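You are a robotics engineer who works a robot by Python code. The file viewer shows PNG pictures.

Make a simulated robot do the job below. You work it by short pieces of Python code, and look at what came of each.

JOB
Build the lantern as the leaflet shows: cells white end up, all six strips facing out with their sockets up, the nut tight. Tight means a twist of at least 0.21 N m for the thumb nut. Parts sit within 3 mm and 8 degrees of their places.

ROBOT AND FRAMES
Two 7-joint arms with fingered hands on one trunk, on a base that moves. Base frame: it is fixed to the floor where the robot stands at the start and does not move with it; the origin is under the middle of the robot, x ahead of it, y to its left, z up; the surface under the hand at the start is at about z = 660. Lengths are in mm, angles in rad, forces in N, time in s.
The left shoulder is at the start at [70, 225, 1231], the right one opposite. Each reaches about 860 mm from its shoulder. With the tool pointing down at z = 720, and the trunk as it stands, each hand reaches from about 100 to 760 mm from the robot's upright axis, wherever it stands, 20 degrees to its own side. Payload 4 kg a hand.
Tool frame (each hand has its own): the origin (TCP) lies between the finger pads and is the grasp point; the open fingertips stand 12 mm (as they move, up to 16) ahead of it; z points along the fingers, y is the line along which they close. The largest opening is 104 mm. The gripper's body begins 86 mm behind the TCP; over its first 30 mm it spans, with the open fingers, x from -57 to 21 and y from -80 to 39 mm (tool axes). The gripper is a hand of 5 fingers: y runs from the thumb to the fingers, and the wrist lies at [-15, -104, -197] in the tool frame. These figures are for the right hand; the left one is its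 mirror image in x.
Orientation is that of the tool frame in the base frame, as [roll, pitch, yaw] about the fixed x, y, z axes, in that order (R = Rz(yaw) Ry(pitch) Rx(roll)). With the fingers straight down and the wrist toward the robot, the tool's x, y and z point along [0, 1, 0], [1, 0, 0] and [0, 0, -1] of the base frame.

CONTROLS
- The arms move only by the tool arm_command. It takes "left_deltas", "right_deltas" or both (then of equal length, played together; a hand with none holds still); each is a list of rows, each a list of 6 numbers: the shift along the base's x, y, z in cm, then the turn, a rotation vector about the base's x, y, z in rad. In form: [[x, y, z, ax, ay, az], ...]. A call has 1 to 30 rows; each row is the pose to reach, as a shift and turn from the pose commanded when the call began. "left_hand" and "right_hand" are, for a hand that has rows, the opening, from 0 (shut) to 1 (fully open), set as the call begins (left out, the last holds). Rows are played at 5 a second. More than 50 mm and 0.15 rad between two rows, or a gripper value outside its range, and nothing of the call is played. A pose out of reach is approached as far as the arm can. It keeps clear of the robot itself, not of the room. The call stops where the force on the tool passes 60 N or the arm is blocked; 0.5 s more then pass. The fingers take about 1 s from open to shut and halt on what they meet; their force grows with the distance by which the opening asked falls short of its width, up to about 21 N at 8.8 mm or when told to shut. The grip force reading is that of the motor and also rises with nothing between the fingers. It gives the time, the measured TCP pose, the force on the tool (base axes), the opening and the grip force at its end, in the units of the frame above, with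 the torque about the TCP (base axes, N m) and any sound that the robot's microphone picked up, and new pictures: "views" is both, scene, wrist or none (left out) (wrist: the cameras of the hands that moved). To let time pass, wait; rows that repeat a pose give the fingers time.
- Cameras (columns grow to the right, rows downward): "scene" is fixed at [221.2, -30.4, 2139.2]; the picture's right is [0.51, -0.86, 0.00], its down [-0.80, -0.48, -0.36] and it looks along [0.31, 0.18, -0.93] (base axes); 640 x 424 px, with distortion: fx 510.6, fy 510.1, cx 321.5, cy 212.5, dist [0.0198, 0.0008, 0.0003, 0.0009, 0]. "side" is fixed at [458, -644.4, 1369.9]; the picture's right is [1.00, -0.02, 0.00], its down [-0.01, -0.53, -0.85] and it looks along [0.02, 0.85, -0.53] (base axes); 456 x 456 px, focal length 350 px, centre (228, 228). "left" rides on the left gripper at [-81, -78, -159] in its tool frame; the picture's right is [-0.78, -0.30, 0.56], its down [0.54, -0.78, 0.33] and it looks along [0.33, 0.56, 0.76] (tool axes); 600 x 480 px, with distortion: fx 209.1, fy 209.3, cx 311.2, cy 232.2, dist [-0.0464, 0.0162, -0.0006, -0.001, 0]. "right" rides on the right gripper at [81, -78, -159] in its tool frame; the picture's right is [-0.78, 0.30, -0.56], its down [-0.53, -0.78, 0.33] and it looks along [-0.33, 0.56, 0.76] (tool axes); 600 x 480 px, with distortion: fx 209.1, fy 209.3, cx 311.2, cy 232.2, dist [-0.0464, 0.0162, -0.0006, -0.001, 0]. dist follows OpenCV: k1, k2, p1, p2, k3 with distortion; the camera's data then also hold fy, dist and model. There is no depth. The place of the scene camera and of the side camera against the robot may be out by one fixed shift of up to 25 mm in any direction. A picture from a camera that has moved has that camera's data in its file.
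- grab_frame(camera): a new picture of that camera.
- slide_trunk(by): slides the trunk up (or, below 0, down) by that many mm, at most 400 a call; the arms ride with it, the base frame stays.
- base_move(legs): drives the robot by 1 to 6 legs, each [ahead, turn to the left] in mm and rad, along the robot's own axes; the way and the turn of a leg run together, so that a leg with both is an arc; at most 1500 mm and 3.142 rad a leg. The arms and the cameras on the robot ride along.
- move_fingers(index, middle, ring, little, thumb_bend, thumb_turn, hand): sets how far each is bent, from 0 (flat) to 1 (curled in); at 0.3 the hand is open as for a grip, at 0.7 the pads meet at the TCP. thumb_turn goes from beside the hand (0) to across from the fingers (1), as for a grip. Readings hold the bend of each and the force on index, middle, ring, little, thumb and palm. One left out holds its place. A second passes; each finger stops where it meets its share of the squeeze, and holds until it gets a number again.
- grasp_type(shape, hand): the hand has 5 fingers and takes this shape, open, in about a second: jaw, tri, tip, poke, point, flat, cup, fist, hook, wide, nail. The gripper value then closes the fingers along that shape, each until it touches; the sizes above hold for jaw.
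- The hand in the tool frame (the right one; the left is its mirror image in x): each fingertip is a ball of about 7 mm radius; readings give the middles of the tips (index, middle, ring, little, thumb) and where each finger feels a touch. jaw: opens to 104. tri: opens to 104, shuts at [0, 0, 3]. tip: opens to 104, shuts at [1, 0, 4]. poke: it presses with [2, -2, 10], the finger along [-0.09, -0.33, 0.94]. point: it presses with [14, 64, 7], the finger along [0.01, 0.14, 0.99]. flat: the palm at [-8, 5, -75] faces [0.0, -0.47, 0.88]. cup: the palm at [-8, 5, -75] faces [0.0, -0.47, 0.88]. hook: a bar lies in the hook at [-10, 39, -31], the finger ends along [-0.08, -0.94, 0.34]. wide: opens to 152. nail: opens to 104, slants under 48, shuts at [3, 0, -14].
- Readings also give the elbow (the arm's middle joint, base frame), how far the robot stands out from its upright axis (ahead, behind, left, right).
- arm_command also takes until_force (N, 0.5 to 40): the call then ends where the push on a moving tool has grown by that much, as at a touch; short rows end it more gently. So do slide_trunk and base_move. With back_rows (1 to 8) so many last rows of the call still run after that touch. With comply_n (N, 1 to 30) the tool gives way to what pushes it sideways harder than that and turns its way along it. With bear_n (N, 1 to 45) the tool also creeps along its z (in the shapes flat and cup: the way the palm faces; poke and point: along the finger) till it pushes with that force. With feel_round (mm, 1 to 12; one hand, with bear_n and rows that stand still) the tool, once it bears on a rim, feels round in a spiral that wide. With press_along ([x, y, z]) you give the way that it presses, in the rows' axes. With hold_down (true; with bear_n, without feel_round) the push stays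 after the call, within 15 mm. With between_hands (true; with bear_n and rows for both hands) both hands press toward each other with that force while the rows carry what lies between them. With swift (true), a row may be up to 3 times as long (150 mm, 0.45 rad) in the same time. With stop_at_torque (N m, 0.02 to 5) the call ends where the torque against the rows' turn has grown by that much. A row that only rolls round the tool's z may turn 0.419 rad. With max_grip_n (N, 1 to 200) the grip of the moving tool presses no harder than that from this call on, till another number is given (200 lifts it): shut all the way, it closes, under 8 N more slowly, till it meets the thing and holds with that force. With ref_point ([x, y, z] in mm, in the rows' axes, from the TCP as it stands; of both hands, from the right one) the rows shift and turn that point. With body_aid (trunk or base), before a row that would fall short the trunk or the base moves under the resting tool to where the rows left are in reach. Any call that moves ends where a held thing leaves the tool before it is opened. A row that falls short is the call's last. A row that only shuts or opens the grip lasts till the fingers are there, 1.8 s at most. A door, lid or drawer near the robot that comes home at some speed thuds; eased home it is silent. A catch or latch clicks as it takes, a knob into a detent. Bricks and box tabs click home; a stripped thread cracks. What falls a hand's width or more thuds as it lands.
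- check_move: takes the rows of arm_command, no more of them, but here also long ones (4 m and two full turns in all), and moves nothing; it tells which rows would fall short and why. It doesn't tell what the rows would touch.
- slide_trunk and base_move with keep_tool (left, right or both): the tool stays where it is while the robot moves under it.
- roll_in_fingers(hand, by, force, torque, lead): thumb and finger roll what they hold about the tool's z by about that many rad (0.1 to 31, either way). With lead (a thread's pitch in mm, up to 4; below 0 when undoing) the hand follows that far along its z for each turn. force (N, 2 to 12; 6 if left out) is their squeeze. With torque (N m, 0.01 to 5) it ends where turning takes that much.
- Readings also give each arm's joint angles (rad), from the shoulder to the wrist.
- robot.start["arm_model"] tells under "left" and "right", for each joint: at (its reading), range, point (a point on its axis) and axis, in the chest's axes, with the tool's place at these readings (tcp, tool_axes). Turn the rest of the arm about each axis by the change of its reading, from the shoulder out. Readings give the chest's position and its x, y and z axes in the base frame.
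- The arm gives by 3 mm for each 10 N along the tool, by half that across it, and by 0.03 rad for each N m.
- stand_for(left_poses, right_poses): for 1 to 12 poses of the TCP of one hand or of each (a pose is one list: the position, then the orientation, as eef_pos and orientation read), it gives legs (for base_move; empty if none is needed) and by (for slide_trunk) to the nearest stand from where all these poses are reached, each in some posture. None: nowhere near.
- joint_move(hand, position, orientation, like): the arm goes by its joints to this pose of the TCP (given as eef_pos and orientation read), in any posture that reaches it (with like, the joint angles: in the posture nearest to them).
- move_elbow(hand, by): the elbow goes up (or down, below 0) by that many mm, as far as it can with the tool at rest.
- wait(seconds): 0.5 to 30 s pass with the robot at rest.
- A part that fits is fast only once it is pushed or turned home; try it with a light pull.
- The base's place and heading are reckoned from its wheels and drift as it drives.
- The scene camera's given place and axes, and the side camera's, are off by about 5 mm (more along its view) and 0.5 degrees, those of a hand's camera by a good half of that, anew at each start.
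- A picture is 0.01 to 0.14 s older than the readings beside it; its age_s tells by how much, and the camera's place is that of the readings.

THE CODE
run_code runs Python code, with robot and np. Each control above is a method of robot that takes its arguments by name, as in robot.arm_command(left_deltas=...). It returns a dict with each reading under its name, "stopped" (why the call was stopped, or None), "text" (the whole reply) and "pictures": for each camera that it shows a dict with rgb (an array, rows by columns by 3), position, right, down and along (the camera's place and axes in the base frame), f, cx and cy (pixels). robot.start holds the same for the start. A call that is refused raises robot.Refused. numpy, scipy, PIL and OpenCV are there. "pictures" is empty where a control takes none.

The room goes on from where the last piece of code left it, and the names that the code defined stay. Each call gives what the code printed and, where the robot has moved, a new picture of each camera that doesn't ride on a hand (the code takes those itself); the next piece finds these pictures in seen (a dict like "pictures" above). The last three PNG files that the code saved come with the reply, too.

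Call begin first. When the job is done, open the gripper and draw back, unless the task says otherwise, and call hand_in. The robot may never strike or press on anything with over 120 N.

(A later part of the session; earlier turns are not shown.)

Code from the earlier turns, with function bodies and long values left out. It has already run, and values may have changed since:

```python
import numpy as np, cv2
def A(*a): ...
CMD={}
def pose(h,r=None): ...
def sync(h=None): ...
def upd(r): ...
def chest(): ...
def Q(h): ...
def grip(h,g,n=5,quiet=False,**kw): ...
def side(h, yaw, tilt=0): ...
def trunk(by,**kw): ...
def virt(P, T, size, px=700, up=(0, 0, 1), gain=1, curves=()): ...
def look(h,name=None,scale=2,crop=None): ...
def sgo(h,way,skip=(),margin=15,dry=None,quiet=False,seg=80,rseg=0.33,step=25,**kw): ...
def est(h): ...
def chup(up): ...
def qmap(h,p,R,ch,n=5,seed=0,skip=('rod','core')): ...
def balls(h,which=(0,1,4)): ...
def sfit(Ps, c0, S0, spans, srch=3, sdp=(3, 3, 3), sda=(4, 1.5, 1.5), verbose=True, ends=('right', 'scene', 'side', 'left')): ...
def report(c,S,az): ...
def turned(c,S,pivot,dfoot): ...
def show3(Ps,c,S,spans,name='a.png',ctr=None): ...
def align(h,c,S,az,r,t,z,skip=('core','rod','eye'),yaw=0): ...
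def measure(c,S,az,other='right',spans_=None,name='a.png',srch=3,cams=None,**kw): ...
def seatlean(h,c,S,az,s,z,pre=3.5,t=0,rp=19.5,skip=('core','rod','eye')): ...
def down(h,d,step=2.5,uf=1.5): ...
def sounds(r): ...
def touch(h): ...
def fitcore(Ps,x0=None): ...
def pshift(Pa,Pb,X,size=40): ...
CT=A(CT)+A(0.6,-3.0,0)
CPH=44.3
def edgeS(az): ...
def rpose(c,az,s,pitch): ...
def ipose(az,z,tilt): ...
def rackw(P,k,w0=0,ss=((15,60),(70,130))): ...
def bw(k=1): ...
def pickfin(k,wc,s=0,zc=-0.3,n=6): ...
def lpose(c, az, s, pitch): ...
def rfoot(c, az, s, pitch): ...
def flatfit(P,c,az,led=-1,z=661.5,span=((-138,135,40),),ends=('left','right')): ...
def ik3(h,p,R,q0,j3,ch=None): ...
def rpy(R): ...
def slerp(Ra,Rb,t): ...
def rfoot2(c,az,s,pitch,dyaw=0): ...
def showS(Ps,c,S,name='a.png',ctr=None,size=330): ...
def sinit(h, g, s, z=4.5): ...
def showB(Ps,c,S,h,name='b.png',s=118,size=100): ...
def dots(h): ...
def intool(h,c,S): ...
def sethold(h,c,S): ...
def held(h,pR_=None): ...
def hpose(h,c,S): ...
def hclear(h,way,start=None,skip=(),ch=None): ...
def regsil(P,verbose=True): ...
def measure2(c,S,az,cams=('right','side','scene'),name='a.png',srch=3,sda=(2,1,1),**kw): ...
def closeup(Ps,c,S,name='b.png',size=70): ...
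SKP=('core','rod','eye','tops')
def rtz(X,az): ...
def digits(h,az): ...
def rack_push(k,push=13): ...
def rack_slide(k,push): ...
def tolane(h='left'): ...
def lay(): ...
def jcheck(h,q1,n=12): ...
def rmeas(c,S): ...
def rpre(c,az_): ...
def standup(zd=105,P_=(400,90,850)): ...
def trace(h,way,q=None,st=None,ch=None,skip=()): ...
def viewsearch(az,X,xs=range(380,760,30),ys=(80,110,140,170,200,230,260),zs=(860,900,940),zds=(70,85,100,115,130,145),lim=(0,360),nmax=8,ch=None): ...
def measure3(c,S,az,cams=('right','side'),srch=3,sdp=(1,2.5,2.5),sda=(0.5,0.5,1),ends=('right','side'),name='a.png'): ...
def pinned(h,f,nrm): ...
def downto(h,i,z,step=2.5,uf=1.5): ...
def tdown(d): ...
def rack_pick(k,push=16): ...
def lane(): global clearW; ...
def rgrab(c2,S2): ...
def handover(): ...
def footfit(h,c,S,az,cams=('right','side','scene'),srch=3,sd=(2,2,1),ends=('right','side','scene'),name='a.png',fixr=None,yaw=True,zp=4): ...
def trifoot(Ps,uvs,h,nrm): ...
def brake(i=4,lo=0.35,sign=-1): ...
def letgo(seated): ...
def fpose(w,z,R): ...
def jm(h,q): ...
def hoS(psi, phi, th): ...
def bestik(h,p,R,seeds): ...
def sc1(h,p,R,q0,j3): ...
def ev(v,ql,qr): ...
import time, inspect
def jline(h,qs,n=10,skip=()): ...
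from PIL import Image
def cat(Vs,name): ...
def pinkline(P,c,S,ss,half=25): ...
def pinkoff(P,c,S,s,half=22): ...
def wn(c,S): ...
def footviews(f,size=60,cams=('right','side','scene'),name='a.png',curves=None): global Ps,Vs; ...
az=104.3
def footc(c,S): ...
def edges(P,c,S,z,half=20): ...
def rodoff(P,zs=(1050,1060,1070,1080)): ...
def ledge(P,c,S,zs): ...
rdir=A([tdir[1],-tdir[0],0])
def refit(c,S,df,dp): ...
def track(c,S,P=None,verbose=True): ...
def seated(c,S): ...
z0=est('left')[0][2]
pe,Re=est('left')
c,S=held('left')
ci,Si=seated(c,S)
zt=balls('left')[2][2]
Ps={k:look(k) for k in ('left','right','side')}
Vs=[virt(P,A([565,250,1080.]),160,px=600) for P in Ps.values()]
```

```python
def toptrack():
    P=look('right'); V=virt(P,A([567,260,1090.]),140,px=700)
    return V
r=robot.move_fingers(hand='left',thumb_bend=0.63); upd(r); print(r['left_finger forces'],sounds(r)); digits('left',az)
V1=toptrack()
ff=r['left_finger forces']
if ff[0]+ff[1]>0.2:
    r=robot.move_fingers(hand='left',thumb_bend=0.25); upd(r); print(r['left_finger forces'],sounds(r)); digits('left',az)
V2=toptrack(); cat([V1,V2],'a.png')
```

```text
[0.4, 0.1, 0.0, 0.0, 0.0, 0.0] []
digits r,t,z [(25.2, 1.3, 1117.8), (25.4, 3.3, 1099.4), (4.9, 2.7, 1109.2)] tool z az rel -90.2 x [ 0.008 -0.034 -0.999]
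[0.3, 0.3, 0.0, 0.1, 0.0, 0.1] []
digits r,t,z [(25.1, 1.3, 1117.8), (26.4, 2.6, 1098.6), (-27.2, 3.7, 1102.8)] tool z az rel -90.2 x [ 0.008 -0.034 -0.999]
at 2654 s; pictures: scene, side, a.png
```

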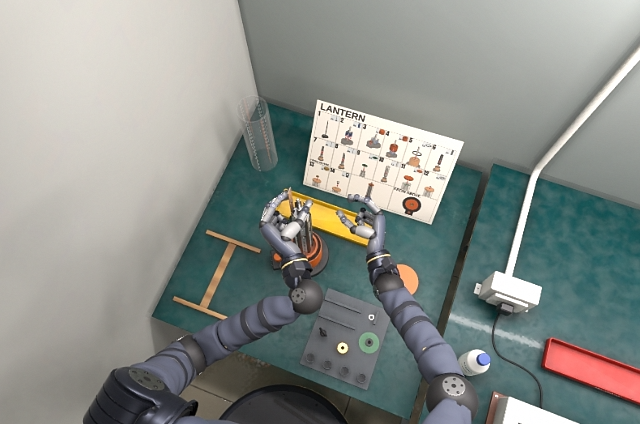

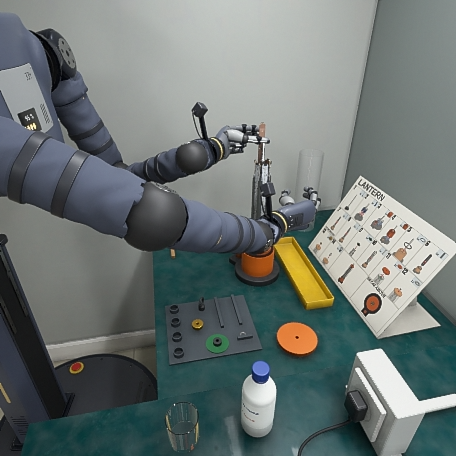

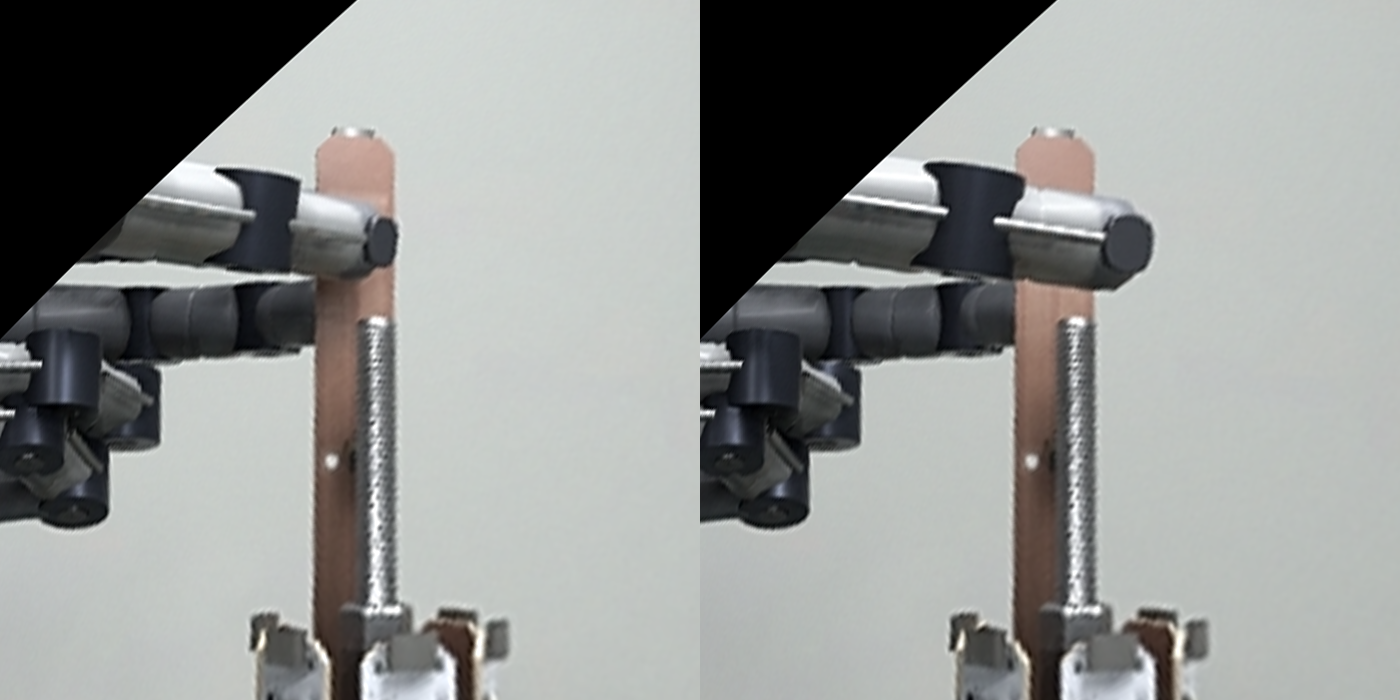

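```python
r=robot.move_fingers(hand='left',thumb_bend=0.0); upd(r); print(r['left_finger forces'],sounds(r)); digits('left',az)
for k in range(3):
    tdown(12)
digits('left',az)
Ps={k:look(k) for k in ('left','right','side')}
Vs=[virt(P,A([565,250,1060.]),160,px=600) for P in Ps.values()]; cat(Vs,'a.png')
```

```text
[0.4, 0.3, 0.0, 0.0, 0.0, 0.0] []
digits r,t,z [(25.1, 1.3, 1117.8), (26.4, 2.6, 1098.6), (-53.8, 12.1, 1101.2)] tool z az rel -90.2 x [ 0.008 -0.034 -0.999]
trunk None [] [0.5, 0.5, 0.0, 0.0, 0.0, 0.0] (-54.1, 15.9, 1088.8)
trunk None [] [0.4, 0.6, 0.1, 0.0, 0.0, 0.0] (-55.6, 13.6, 1077.0)
trunk None [] [0.7, 0.6, 0.0, 0.0, 0.1, 0.1] (-55.7, 13.4, 1065.4)
digits r,t,z [(25.6, 1.6, 1081.4), (26.7, 3.1, 1063.4), (-55.7, 13.4, 1065.4)] tool z az rel -90.2 x [ 0.008 -0.035 -0.999]
at 2660 s; pictures: scene, side, a.png
```

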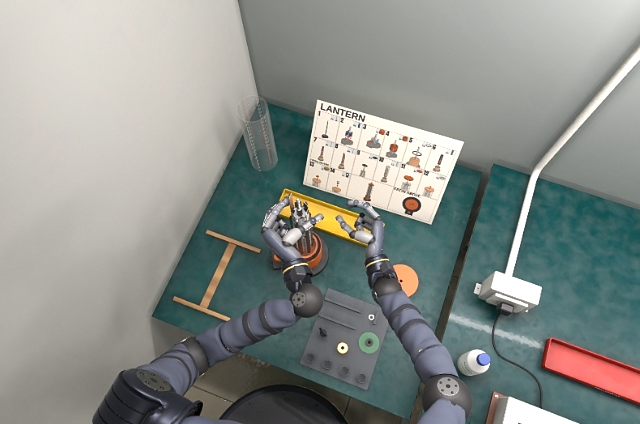

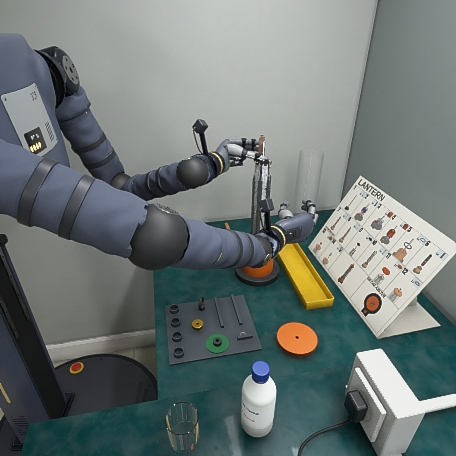

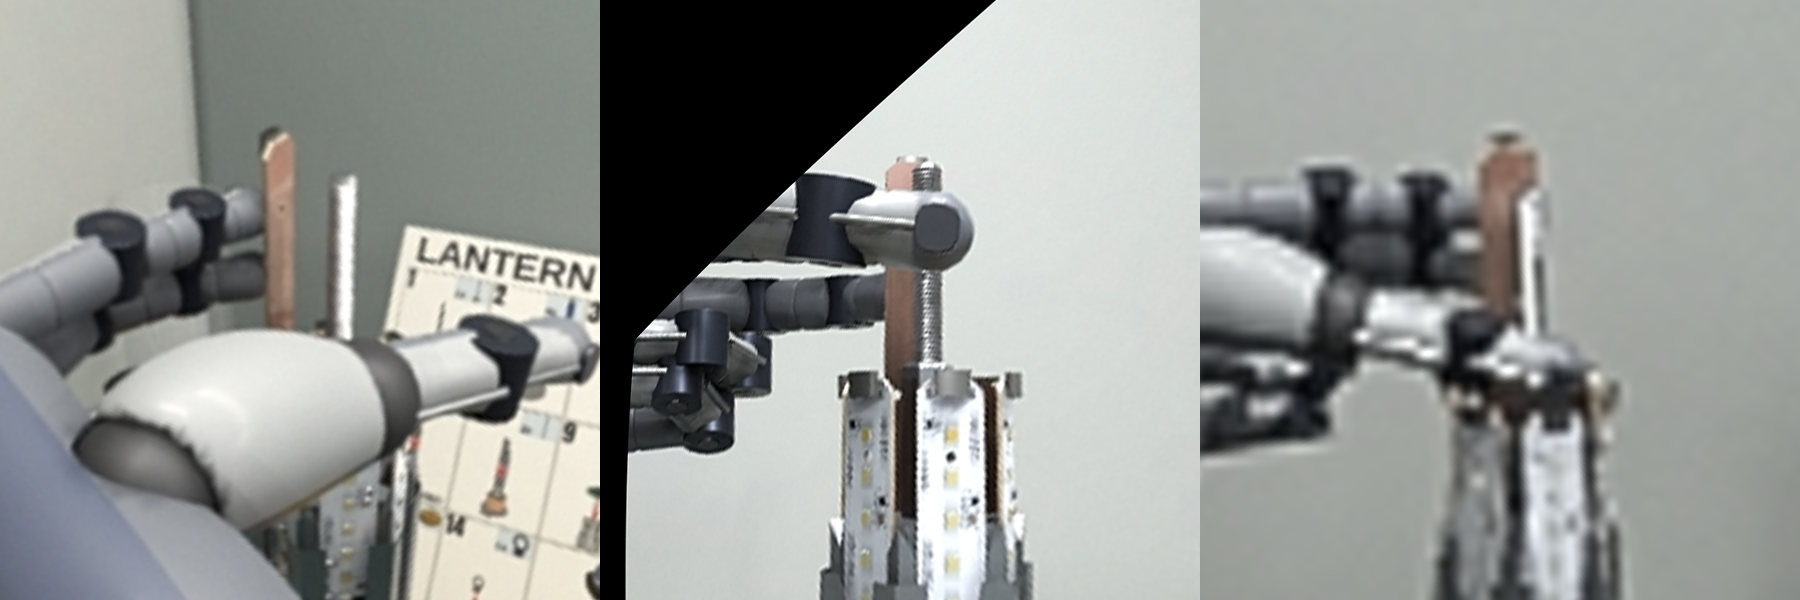

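```python
for k in range(3):
    tdown(12)
    ff=touch('left')[0]
    if ff[0]+ff[1]>2 or ff[4]>0.4: break
digits('left',az)
Ps={k:look(k) for k in ('left','right','side')}
Vs=[virt(P,A([565,250,1040.]),160,px=600) for P in Ps.values()]; cat(Vs,'a.png')
```

```text
trunk None [] [0.9, 0.8, 0.1, 0.0, 0.1, 0.0] (-55.2, 13.8, 1053.3)
trunk None [] [0.9, 1.0, 0.1, 0.0, 0.0, 0.0] (-55.3, 13.6, 1040.7)
trunk None [] [1.2, 1.2, 0.0, 0.1, 0.1, 0.0] (-55.6, 14.0, 1028.9)
digits r,t,z [(25.8, 2.2, 1044.9), (26.8, 3.7, 1027.0), (-55.6, 14.0, 1028.9)] tool z az rel -90.2 x [ 0.007 -0.035 -0.999]
at 2664 s; pictures: scene, side, a.png
```

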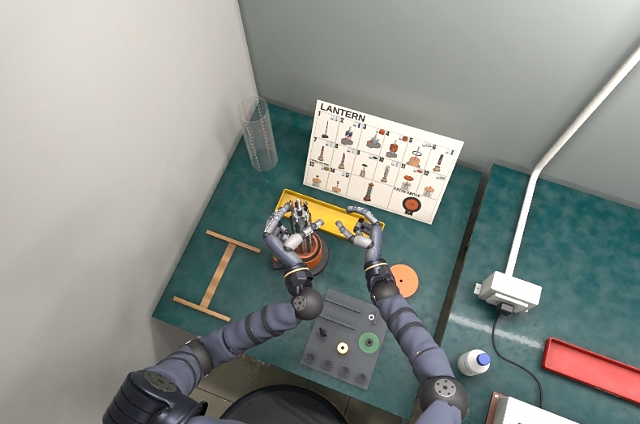

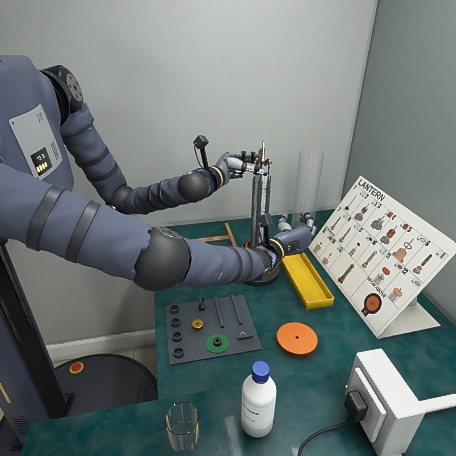

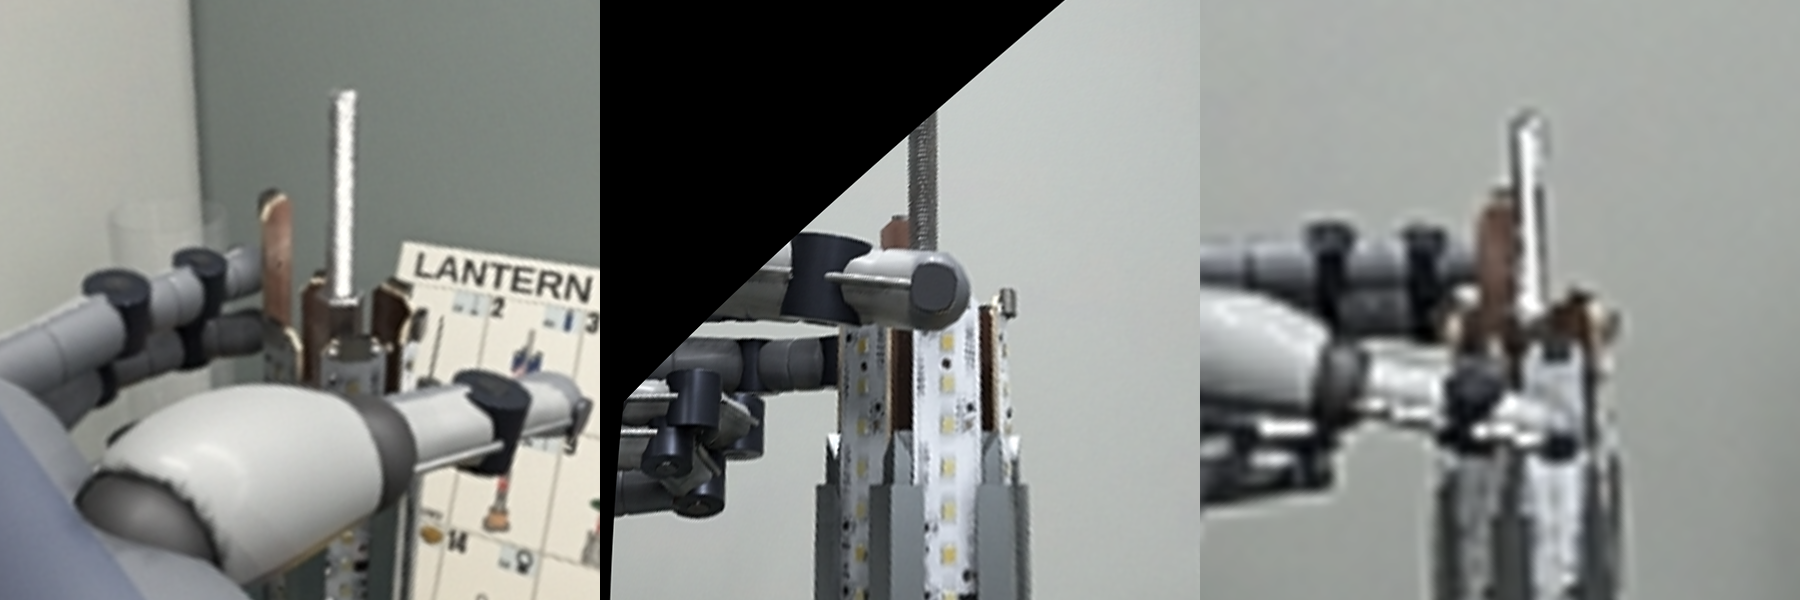

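```python
r=robot.move_fingers(hand='left',middle=0.45); upd(r); print(r['left_finger forces'],sounds(r)); digits('left',az)
if r['left_finger forces'][0]>1.4:
    sync('left'); pe,Re=CMD['left'] if isinstance(CMD['left'],tuple) else est('left')
    r=robot.arm_command(left_deltas=[[*(rdir*0.08),0,0,0]]); upd(r); sync('left'); print(r['left_finger forces'])
tdown(8); tdown(7)
digits('left',az)
Ps={k:look(k) for k in ('left','right','side')}
Vs=[virt(P,A([565,250,1040.]),160,px=600) for P in Ps.values()]; cat(Vs,'a.png')
```

```text
[1.0, 0.1, 0.0, 0.0, 0.0, 0.1] []
digits r,t,z [(25.5, 2.1, 1044.7), (31.5, 4.2, 1027.4), (-55.8, 14.0, 1028.7)] tool z az rel -90.2 x [ 0.009 -0.035 -0.999]
trunk None [] [0.9, 0.0, 0.0, 0.1, 0.0, 0.0] (-55.5, 13.2, 1021.5)
trunk None [] [0.9, 0.0, 0.0, 0.1, 0.0, 0.0] (-55.8, 13.7, 1014.1)
digits r,t,z [(25.5, 1.9, 1030.1), (58.2, 3.2, 1013.9), (-55.8, 13.7, 1014.1)] tool z az rel -90.2 x [ 0.008 -0.035 -0.999]
at 2668 s; pictures: scene, side, a.png
```

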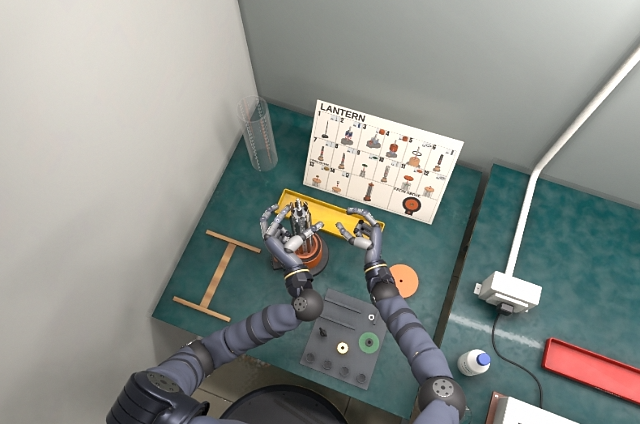

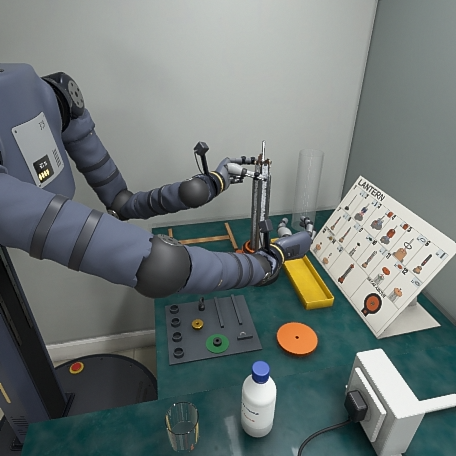

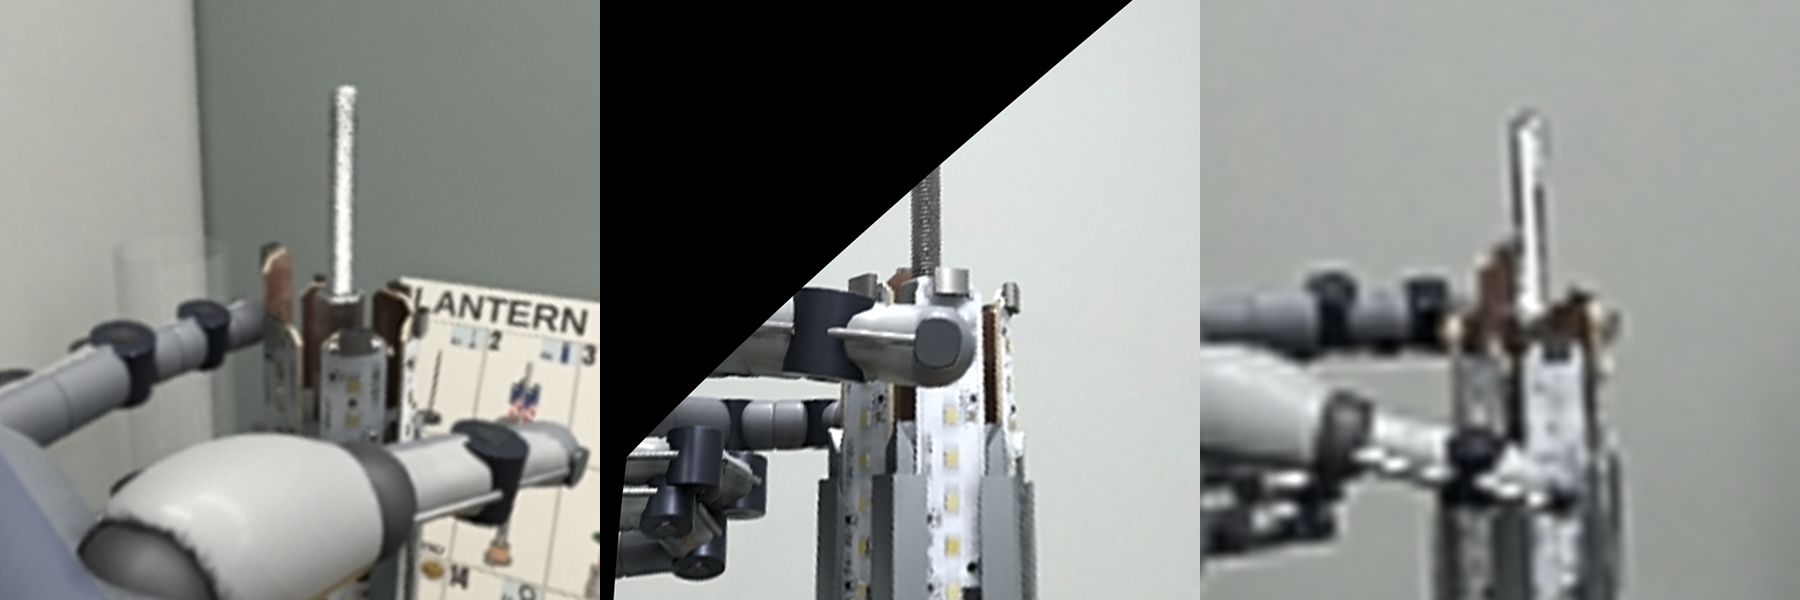

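```python
tdown(5)
r=robot.move_fingers(hand='left',index=0.4); upd(r); print(r['left_finger forces'],sounds(r))
r=robot.wait(seconds=1.5); upd(r); print(sounds(r)); digits('left',az)
r=trunk(1290-chest()[2] if np.ndim(chest()) else 1290-chest(),until_force=3); 
digits('left',az)
Ps={k:look(k) for k in ('left','right','side')}
Vs=[virt(P,A([571.8,241.4,1035.]),110,px=600) for P in Ps.values()]; cat(Vs,'a.png')
```

```text
trunk None [] [1.3, 0.0, 0.1, 0.1, 0.0, 0.1] (-56.3, 13.8, 1009.2)
[0.0, 0.1, 0.1, 0.0, 0.0, 0.0] []
[]
digits r,t,z [(48.8, 2.6, 1020.1), (58.1, 4.1, 1004.6), (-56.5, 14.0, 1009.3)] tool z az rel -90.2 x [ 0.008 -0.034 -0.999]
Traceback (most recent call last):
  File "code484", line 4, in <module>
    r=trunk(1290-chest()[2] if np.ndim(chest()) else 1290-chest(),until_force=3);
                               ~~~~~~~^^^^^^^^^
ValueError: setting an array element with a sequence. The requested array has an inhomogeneous shape after 2 dimensions. The detected shape was (2, 3) + inhomogeneous part.
at 2672 s; pictures: scene, side
```

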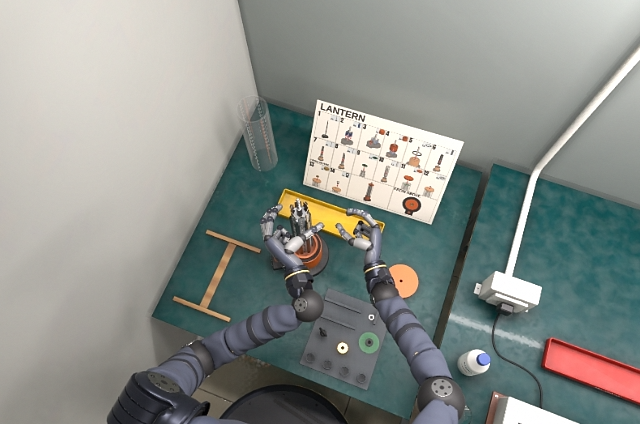

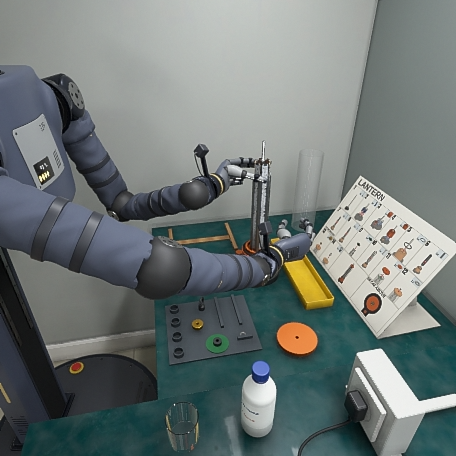

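```python
print(chest()[0])
r=trunk(1290-chest()[0][2],until_force=3); 
digits('left',az); print(r['stopped'],sounds(r))
Ps={k:look(k) for k in ('left','right','side')}
def topc(P): return [A([A([CT[0],CT[1],1040.3])+rr*A([np.cos(np.radians(CPH+60*k)),np.sin(np.radians(CPH+60*k)),0]) for k in range(6) for rr in (22,)])]
Vs=[virt(P,A([571.8,241.4,1035.]),110,px=600,curves=topc(P)) for P in Ps.values()]; cat(Vs,'a.png')
```

```text
[  -0.2   -0.5 1198.8]
trunk [0.6, 0.6, 1284.1] None
digits r,t,z [(66.3, 3.1, 1111.7), (58.6, 3.9, 1095.1), (-55.9, 13.7, 1099.9)] tool z az rel -90.2 x [ 0.006 -0.034 -0.999]
None []
at 2678 s; pictures: scene, side, a.png
```

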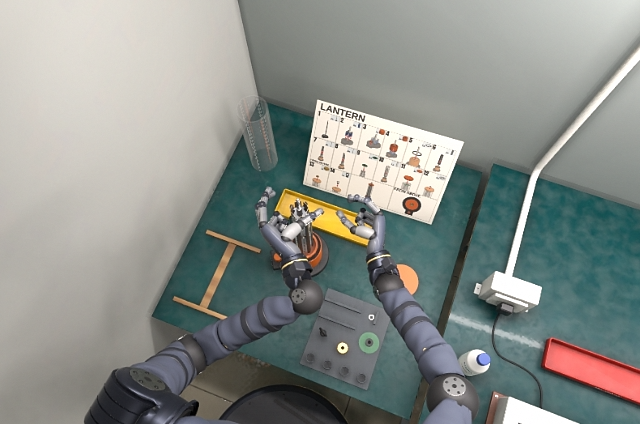

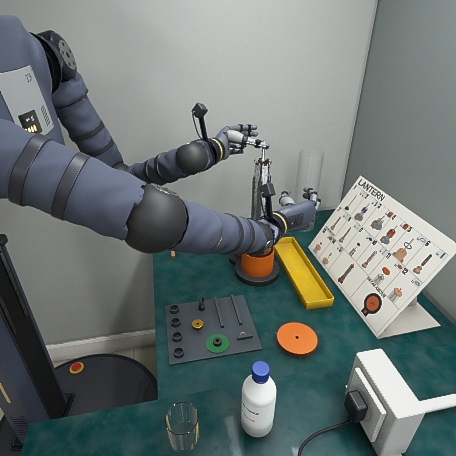

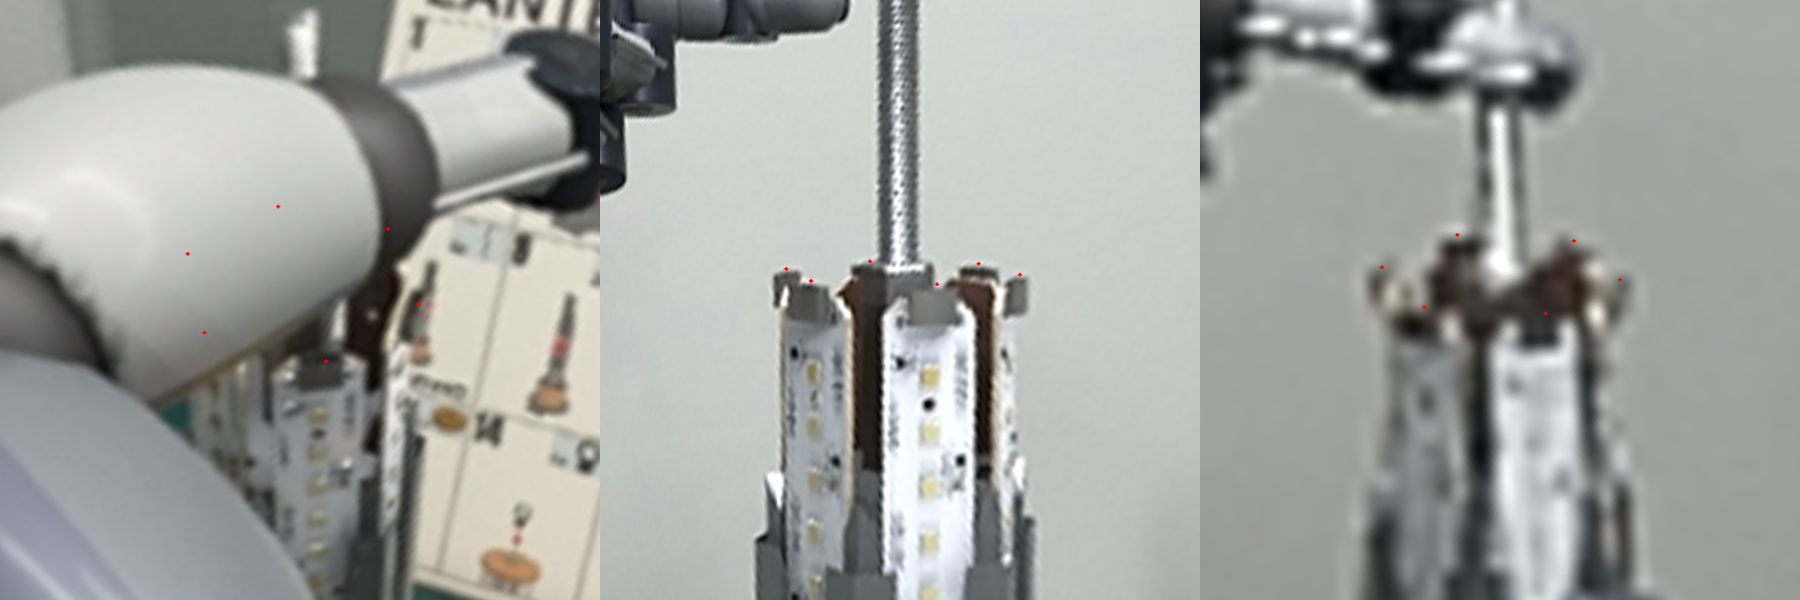

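```python
sync('left'); pe,Re=est('left')
w=[(pe+A([-20,0,40.]),Re),(A([480,290,1110.]),side('left',-20,0)),(A([440,305,1030.]),side('left',-50,15))]
trace('left',w,skip=('rod','tops','core'))
o=sgo('left',w,dry=(Q('left'),pose('left'),None),skip=('rod',)); print(o[3:])
```

```text
[ 540.  259. 1147.] zd 14 [ 0.26  0.2  -0.55  2.09 -1.21 -1.62  2.56] 0.000 [147.  88.]
[ 520.  270. 1135.] zd 3 [ 0.11  0.37 -0.51  2.25 -1.05 -1.47  2.61] 0.001 [117. 101.]
[ 500.  280. 1122.] zd -9 [-0.06  0.58 -0.43  2.36 -0.9  -1.29  2.73] 0.000 [ 45. 119.]
[ 480.  290. 1110.] zd -20 [-0.27  0.82 -0.3   2.4  -0.83 -1.06  2.94] 0.000 [-23. 137.]
[ 467.  295. 1083.] zd -30 [-0.5   0.86 -0.08  2.38 -0.75 -0.75  2.94] 0.000 [-42. 160.]
[ 453.  300. 1057.] zd -40 [-0.67  0.91  0.1   2.32 -0.69 -0.47  2.94] 0.000 [-59. 193.]
[ 440.  305. 1030.] zd -50 [-0.78  0.97  0.22  2.23 -0.66 -0.22  2.94] 0.000 [-72. 229.]
dry [ 440.  305. 1030.] (42.5, 'tops') 0.0 elbow moves [-32, -20, -44] [-0.57  0.45  0.39  2.23  1.08 -0.45  0.91] elbow [ -73.  374. 1026.] arm/body 46 174
((42.5, 'tops'), 0.0002)
at 2678 s; pictures: none, as the robot has not moved
```

```python
for w in ([(pe+A([0,0,55.]),Re),(A([560,215,1180.]),side('left',-20,12)),(A([500,210,1130.]),side('left',-50,15)),(A([431,300,1000.]),side('left',-55,25))],
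          [(pe+A([0,0,55.]),Re),(A([560,190,1170.]),side('left',-25,10)),(A([480,190,1080.]),side('left',-50,12)),(A([431,300,1000.]),side('left',-55,25))]):
    trace('left',w,skip=('rod','tops','core'))
    o=sgo('left',w,dry=(Q('left'),pose('left'),None),skip=()); print(o[3:])
```

```text
[ 560.  259. 1135.] zd 14 [ 0.29  0.19 -0.54  2.   -1.19 -1.59  2.61] 0.000 [148.  91.]
[ 560.  259. 1162.] zd 14 [ 0.33  0.18 -0.53  2.04 -1.18 -1.61  2.53] 0.000 [150.  92.]
[ 560.  248. 1167.] zd 6 [ 0.31  0.23 -0.52  2.15 -1.04 -1.55  2.43] 0.000 [152. 103.]
[ 560.  237. 1171.] zd -3 [ 0.29  0.28 -0.49  2.23 -0.87 -1.49  2.34] 0.000 [155. 113.]
[ 560.  226. 1176.] zd -11 [ 0.29  0.34 -0.45  2.3  -0.67 -1.45  2.24] 0.000 [136. 124.]
[ 560.  215. 1180.] zd -20 [ 0.3   0.41 -0.4   2.35 -0.44 -1.41  2.16] 0.000 [115. 139.]
[ 540.  213. 1163.] zd -30 [ 0.17  0.55 -0.31  2.42 -0.24 -1.24  2.17] 0.000 [ 64. 149.]
[ 520.  212. 1147.] zd -40 [ 0.03  0.72 -0.22  2.44 -0.04 -1.02  2.18] 0.000 [ 12. 165.]
[ 500.  210. 1130.] zd -50 [-0.11  0.89 -0.12  2.43  0.12 -0.76  2.18] 0.000 [-34. 186.]
[ 483.  232. 1098.] zd -51 [-0.32  0.95 -0.01  2.4   0.11 -0.61  2.19] 0.000 [-53. 194.]
[ 466.  255. 1065.] zd -52 [-0.51  0.98  0.1   2.36  0.09 -0.47  2.18] 0.000 [-65. 206.]
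[ 448.  278. 1032.] zd -54 [-0.66  0.98  0.18  2.3   0.07 -0.34  2.16] 0.000 [-72. 219.]
[ 431.  300. 1000.] zd -55 [-0.78  0.99  0.23  2.23  0.06 -0.21  2.14] 0.000 [-75. 235.]
dry [ 431.  300. 1000.] (33.3, 'rod') 0 elbow moves [-15, -42, -15, -7] [-0.51  0.37  0.44  2.23  1.08 -0.69  0.73] elbow [ -63.  352. 1009.] arm/body 70 151
((33.3, 'rod'), 0)
[ 560.  259. 1135.] zd 14 [ 0.29  0.19 -0.54  2.   -1.19 -1.59  2.61] 0.000 [148.  91.]
[ 560.  259. 1162.] zd 14 [ 0.33  0.18 -0.53  2.04 -1.18 -1.61  2.53] 0.000 [150.  92.]
[ 560.  242. 1164.] zd 4 [ 0.3   0.23 -0.53  2.15 -1.04 -1.53  2.45] 0.000 [151. 102.]
[ 560.  225. 1166.] zd -5 [ 0.28  0.29 -0.52  2.23 -0.86 -1.45  2.37] 0.000 [151. 111.]
[ 560.  207. 1168.] zd -15 [ 0.27  0.36 -0.49  2.3  -0.66 -1.38  2.3 ] 0.000 [128. 121.]
[ 560.  190. 1170.] zd -25 [ 0.28  0.44 -0.45  2.34 -0.44 -1.31  2.23] 0.000 [104. 138.]
[ 533.  190. 1140.] zd -33 [ 0.11  0.59 -0.4   2.4  -0.34 -1.12  2.29] 0.001 [ 52. 140.]
[ 507.  190. 1110.] zd -42 [-0.06  0.73 -0.33  2.41 -0.28 -0.88  2.36] 0.001 [  6. 147.]
[ 480.  190. 1080.] zd -50 [-0.24  0.85 -0.25  2.38 -0.27 -0.63  2.43] 0.001 [-29. 158.]
[ 468.  218. 1060.] zd -51 [-0.38  0.94 -0.14  2.36 -0.27 -0.53  2.47] 0.000 [-52. 173.]
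[ 456.  245. 1040.] zd -52 [-0.53  1.   -0.02  2.33 -0.27 -0.43  2.51] 0.000 [-69. 192.]
[ 443.  272. 1020.] zd -54 [-0.68  1.04  0.1   2.28 -0.28 -0.32  2.52] 0.000 [-80. 213.]
[ 431.  300. 1000.] zd -55 [-0.81  1.06  0.22  2.23 -0.29 -0.22  2.53] 0.000 [-86. 235.]
dry [ 431.  300. 1000.] (27.5, 'rod') 0 elbow moves [-27, -27, -27, -15] [-0.49  0.32  0.46  2.23  1.09 -0.75  0.69] elbow [ -59.  337. 1001.] arm/body 85 137
((27.5, 'rod'), 0)
at 2678 s; pictures: none, as the robot has not moved
```

```python
w=[(pe+A([0,0,60.]),Re),(A([560,215,1180.]),side('left',-20,12)),(A([500,210,1135.]),side('left',-50,15)),(A([431,300,1000.]),side('left',-55,25))]
r=sgo('left',w[:1],skip=('rod','tops','core'))
r=grip('left',0.3)
r=sgo('left',w[1:2])
r=sgo('left',w[2:3])
```

```text
L t=2679 p [559.5, 258.4, 1170.4] F [-0.3, 0.0, -0.7] T [-0.05, -0.02, -0.01] gap 108.5 grip 0.1 ff [0.1, 0.1, 0.0, 0.0, 0.1, 0.0]  
  q [ 0.335  0.171 -0.525  2.047 -1.178 -1.609  2.515] elbow [196.6, 273.0, 981.4] out [711.0, 270.0, 339.0, 308.0] chest z 1285.4 clear (np.float64(44.17878319742384), 'rod')
L t=2681 p [559.5, 258.4, 1170.2] F [0.5, 0.8, 0.6] T [0.0, -0.01, 0.0] gap 32.1 grip 0.0 ff [0.0, 0.0, 0.0, 0.0, 0.0, 0.0]  
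L t=2683 p [559.8, 215.7, 1179.2] F [-0.7, 0.8, 1.0] T [-0.05, 0.03, -0.05] gap 32.1 grip 0.1 ff [0.0, 0.0, 0.0, 0.0, 0.0, 0.0]  
  q [ 0.297  0.414 -0.405  2.349 -0.447 -1.403  2.178] elbow [178.0, 350.7, 1001.8] out [711.0, 270.0, 423.0, 308.0] chest z 1288.1 clear (np.float64(58.432727941722746), 'rod')
L t=2687 p [498.8, 209.9, 1135.2] F [0.0, -0.6, -0.2] T [0.0, 0.01, -0.04] gap 32.1 grip 0.0 ff [0.0, 0.1, 0.0, 0.1, 0.0, 0.1]  
  q [-0.12   0.442  0.099  2.436  0.415 -0.902  1.557] elbow [54.6, 368.2, 990.4] out [711.0, 270.0, 438.0, 308.0] chest z 1287.7 clear (np.float64(53.1262685833807), 'rod')
at 2687 s; pictures: scene, side
```

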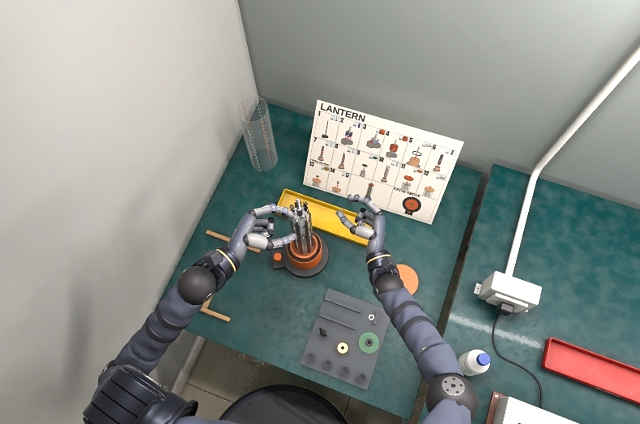

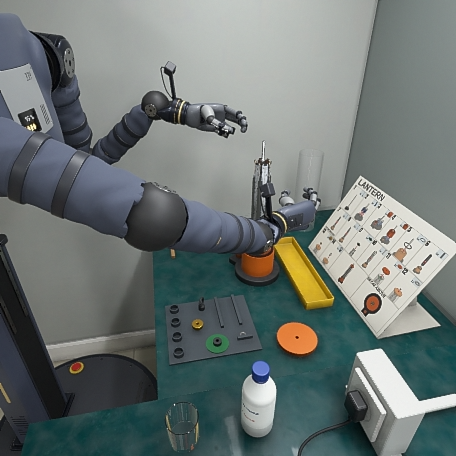

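```python
PL=look('left')
V1=virt(PL,A([571.8,241.4,1030.]),110,px=700,curves=topc(PL))
r=sgo('left',w[3:4])
PL2=look('left'); V2=virt(PL2,A([571.8,241.4,1030.]),110,px=700,curves=topc(PL2))
cat([V1,V2],'a.png')
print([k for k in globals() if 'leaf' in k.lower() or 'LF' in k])
Image.fromarray(PL2['rgb']).save('b.png')
```

```text
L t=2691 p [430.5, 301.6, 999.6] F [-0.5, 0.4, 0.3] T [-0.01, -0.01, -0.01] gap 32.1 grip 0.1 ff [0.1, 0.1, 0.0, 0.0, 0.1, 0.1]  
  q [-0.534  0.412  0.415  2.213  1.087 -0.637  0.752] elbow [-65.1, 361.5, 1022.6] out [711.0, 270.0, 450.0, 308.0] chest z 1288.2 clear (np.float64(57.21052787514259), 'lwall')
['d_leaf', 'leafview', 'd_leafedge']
at 2691 s; pictures: scene, side, a.png, b.png
```

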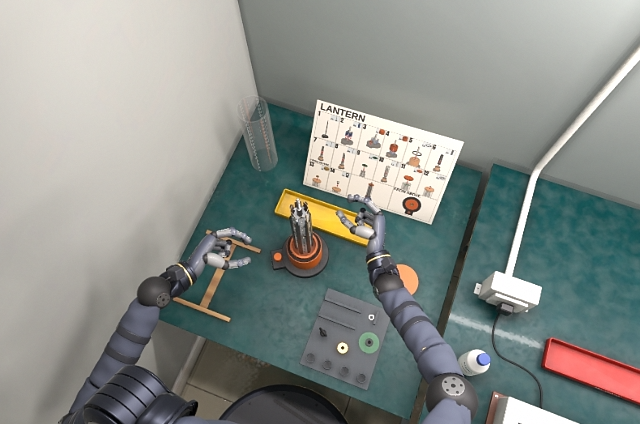

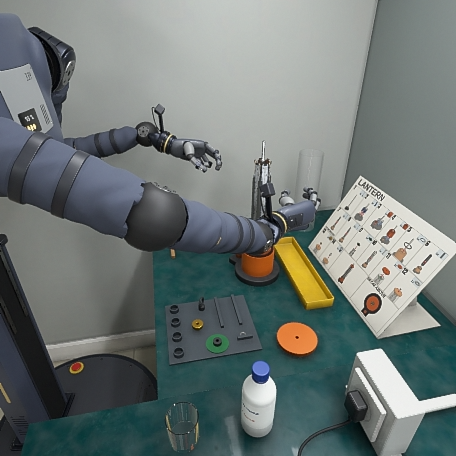

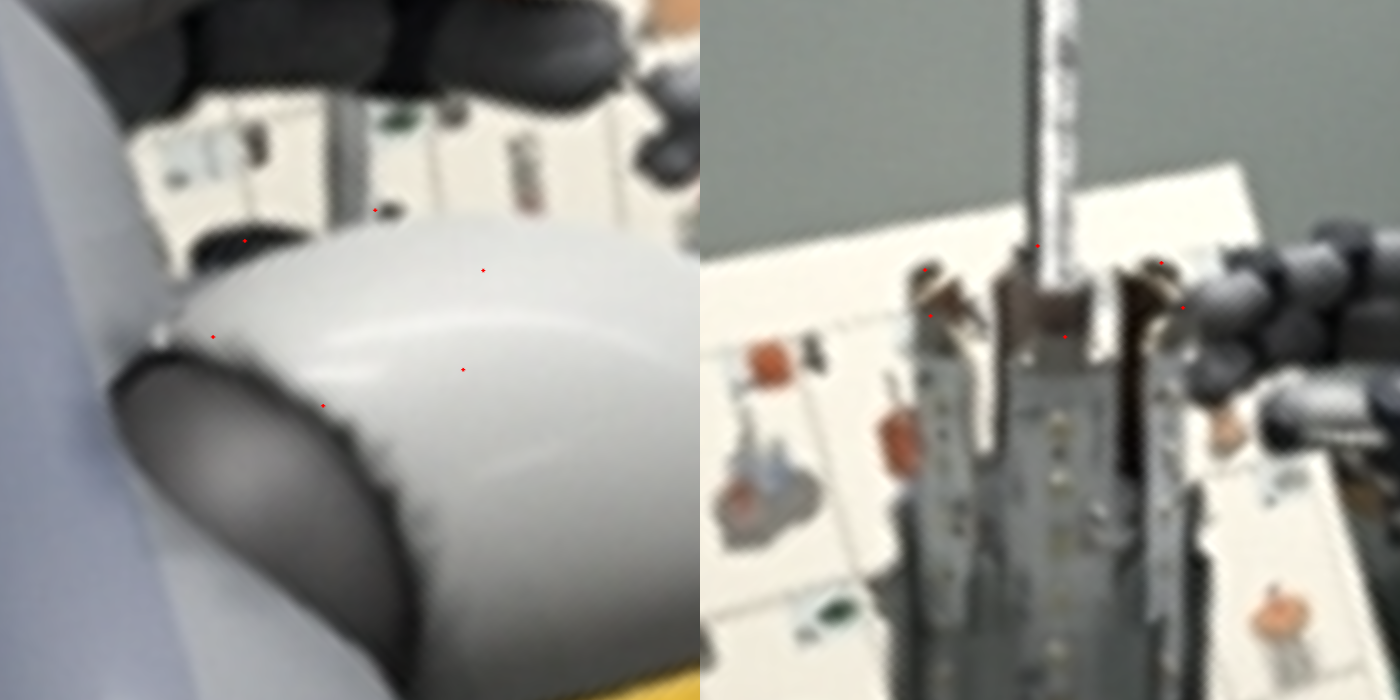

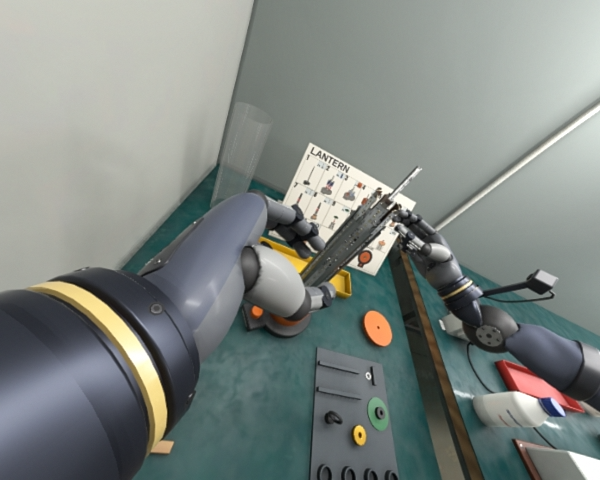

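View /workdir/runs/start0/leaf.png

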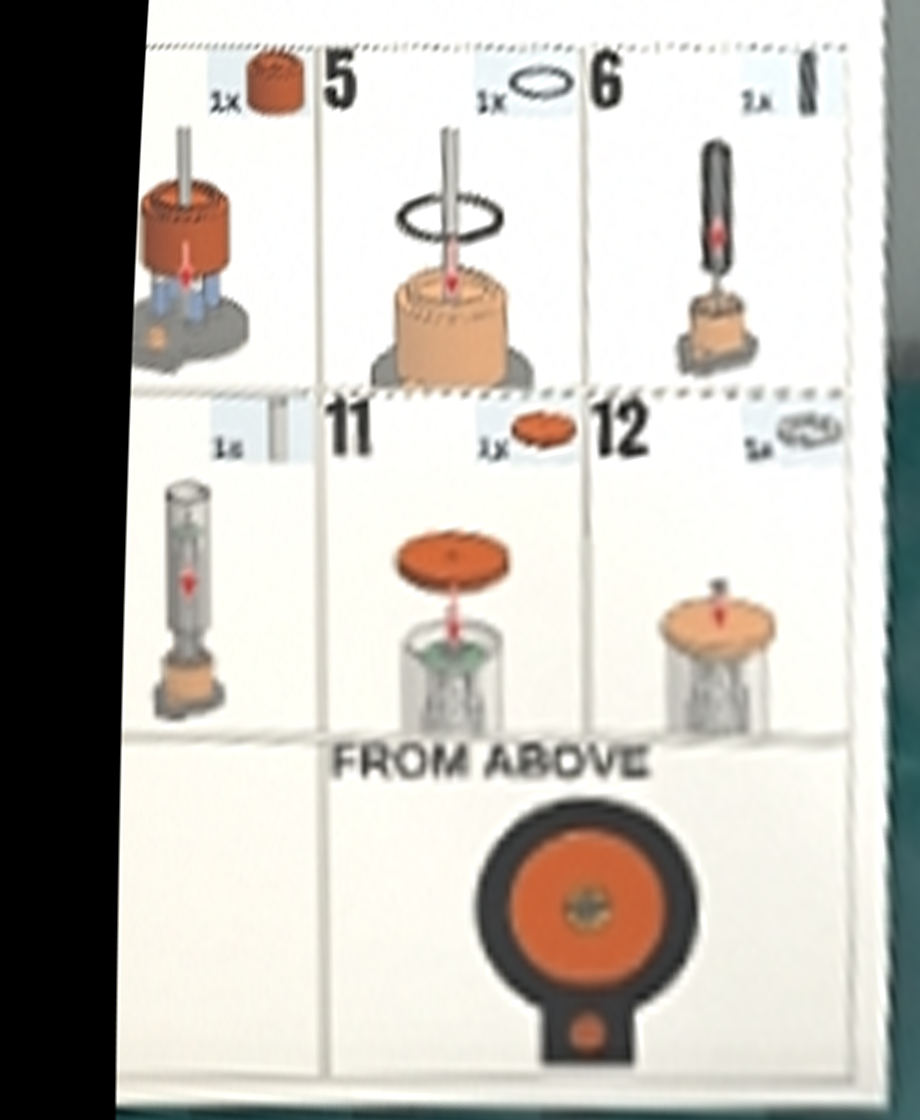

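```python
import os,glob
fs=sorted(glob.glob('pics/*')); print(len(fs),fs[:10],fs[-5:])
for f_ in ('l1.png','l2.png','l3.png','r1.png','r2.png','r3.png','leaf.png','o1.png','o2.png'):
    print(f_,Image.open(f_).size,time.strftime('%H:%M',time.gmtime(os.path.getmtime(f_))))
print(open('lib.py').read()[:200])
```

```text
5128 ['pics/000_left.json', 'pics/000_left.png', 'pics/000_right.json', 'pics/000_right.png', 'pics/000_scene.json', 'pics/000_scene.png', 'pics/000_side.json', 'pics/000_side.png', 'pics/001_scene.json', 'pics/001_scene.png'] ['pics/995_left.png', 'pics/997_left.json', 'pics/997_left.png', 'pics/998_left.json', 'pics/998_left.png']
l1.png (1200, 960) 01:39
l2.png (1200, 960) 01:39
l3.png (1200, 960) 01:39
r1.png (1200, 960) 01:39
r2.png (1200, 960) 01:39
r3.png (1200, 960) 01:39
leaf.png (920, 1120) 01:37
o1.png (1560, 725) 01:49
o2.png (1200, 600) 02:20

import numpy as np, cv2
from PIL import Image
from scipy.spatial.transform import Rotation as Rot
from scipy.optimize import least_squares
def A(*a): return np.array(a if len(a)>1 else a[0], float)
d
at 2691 s; pictures: none, as the robot has not moved
```

```python
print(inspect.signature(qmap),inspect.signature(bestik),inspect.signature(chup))
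for zc in (1290,1400):
    ch=chup(zc-chest()[0][2])
    for yaw in (45,75,105,135,165,195):
        o=[]
        for z in (1060,1130):
            q=qmap('right',A([571.8,241.4,z]),side('right',yaw,90),ch,n=5)
            o.append(q)
        print(zc,yaw,o)
```

```text
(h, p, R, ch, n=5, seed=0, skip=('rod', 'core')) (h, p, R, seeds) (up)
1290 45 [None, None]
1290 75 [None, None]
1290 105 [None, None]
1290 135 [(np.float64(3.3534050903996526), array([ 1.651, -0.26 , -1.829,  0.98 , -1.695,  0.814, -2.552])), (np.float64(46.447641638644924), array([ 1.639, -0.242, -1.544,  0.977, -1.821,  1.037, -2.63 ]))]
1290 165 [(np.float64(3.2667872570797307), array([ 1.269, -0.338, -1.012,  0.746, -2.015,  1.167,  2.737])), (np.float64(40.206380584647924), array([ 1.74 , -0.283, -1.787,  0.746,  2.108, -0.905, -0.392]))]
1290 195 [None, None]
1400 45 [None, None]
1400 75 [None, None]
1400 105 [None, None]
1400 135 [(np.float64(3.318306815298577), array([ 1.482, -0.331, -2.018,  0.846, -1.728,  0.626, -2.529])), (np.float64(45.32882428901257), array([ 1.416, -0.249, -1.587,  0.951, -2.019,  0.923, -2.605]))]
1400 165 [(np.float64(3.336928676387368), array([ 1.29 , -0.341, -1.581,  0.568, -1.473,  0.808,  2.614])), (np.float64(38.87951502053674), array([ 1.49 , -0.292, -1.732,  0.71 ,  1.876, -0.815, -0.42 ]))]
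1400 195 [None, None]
at 2691 s; pictures: none, as the robot has not moved
```

```python
am=robot.start['arm_model']['right']
print([np.round(j['range'],2) for j in am['joints']] if 'joints' in am else am.keys())
```

```text
dict_keys(['at', 'range', 'point', 'axis', 'slides', 'tcp', 'tool_axes'])
at 2691 s; pictures: none, as the robot has not moved
```

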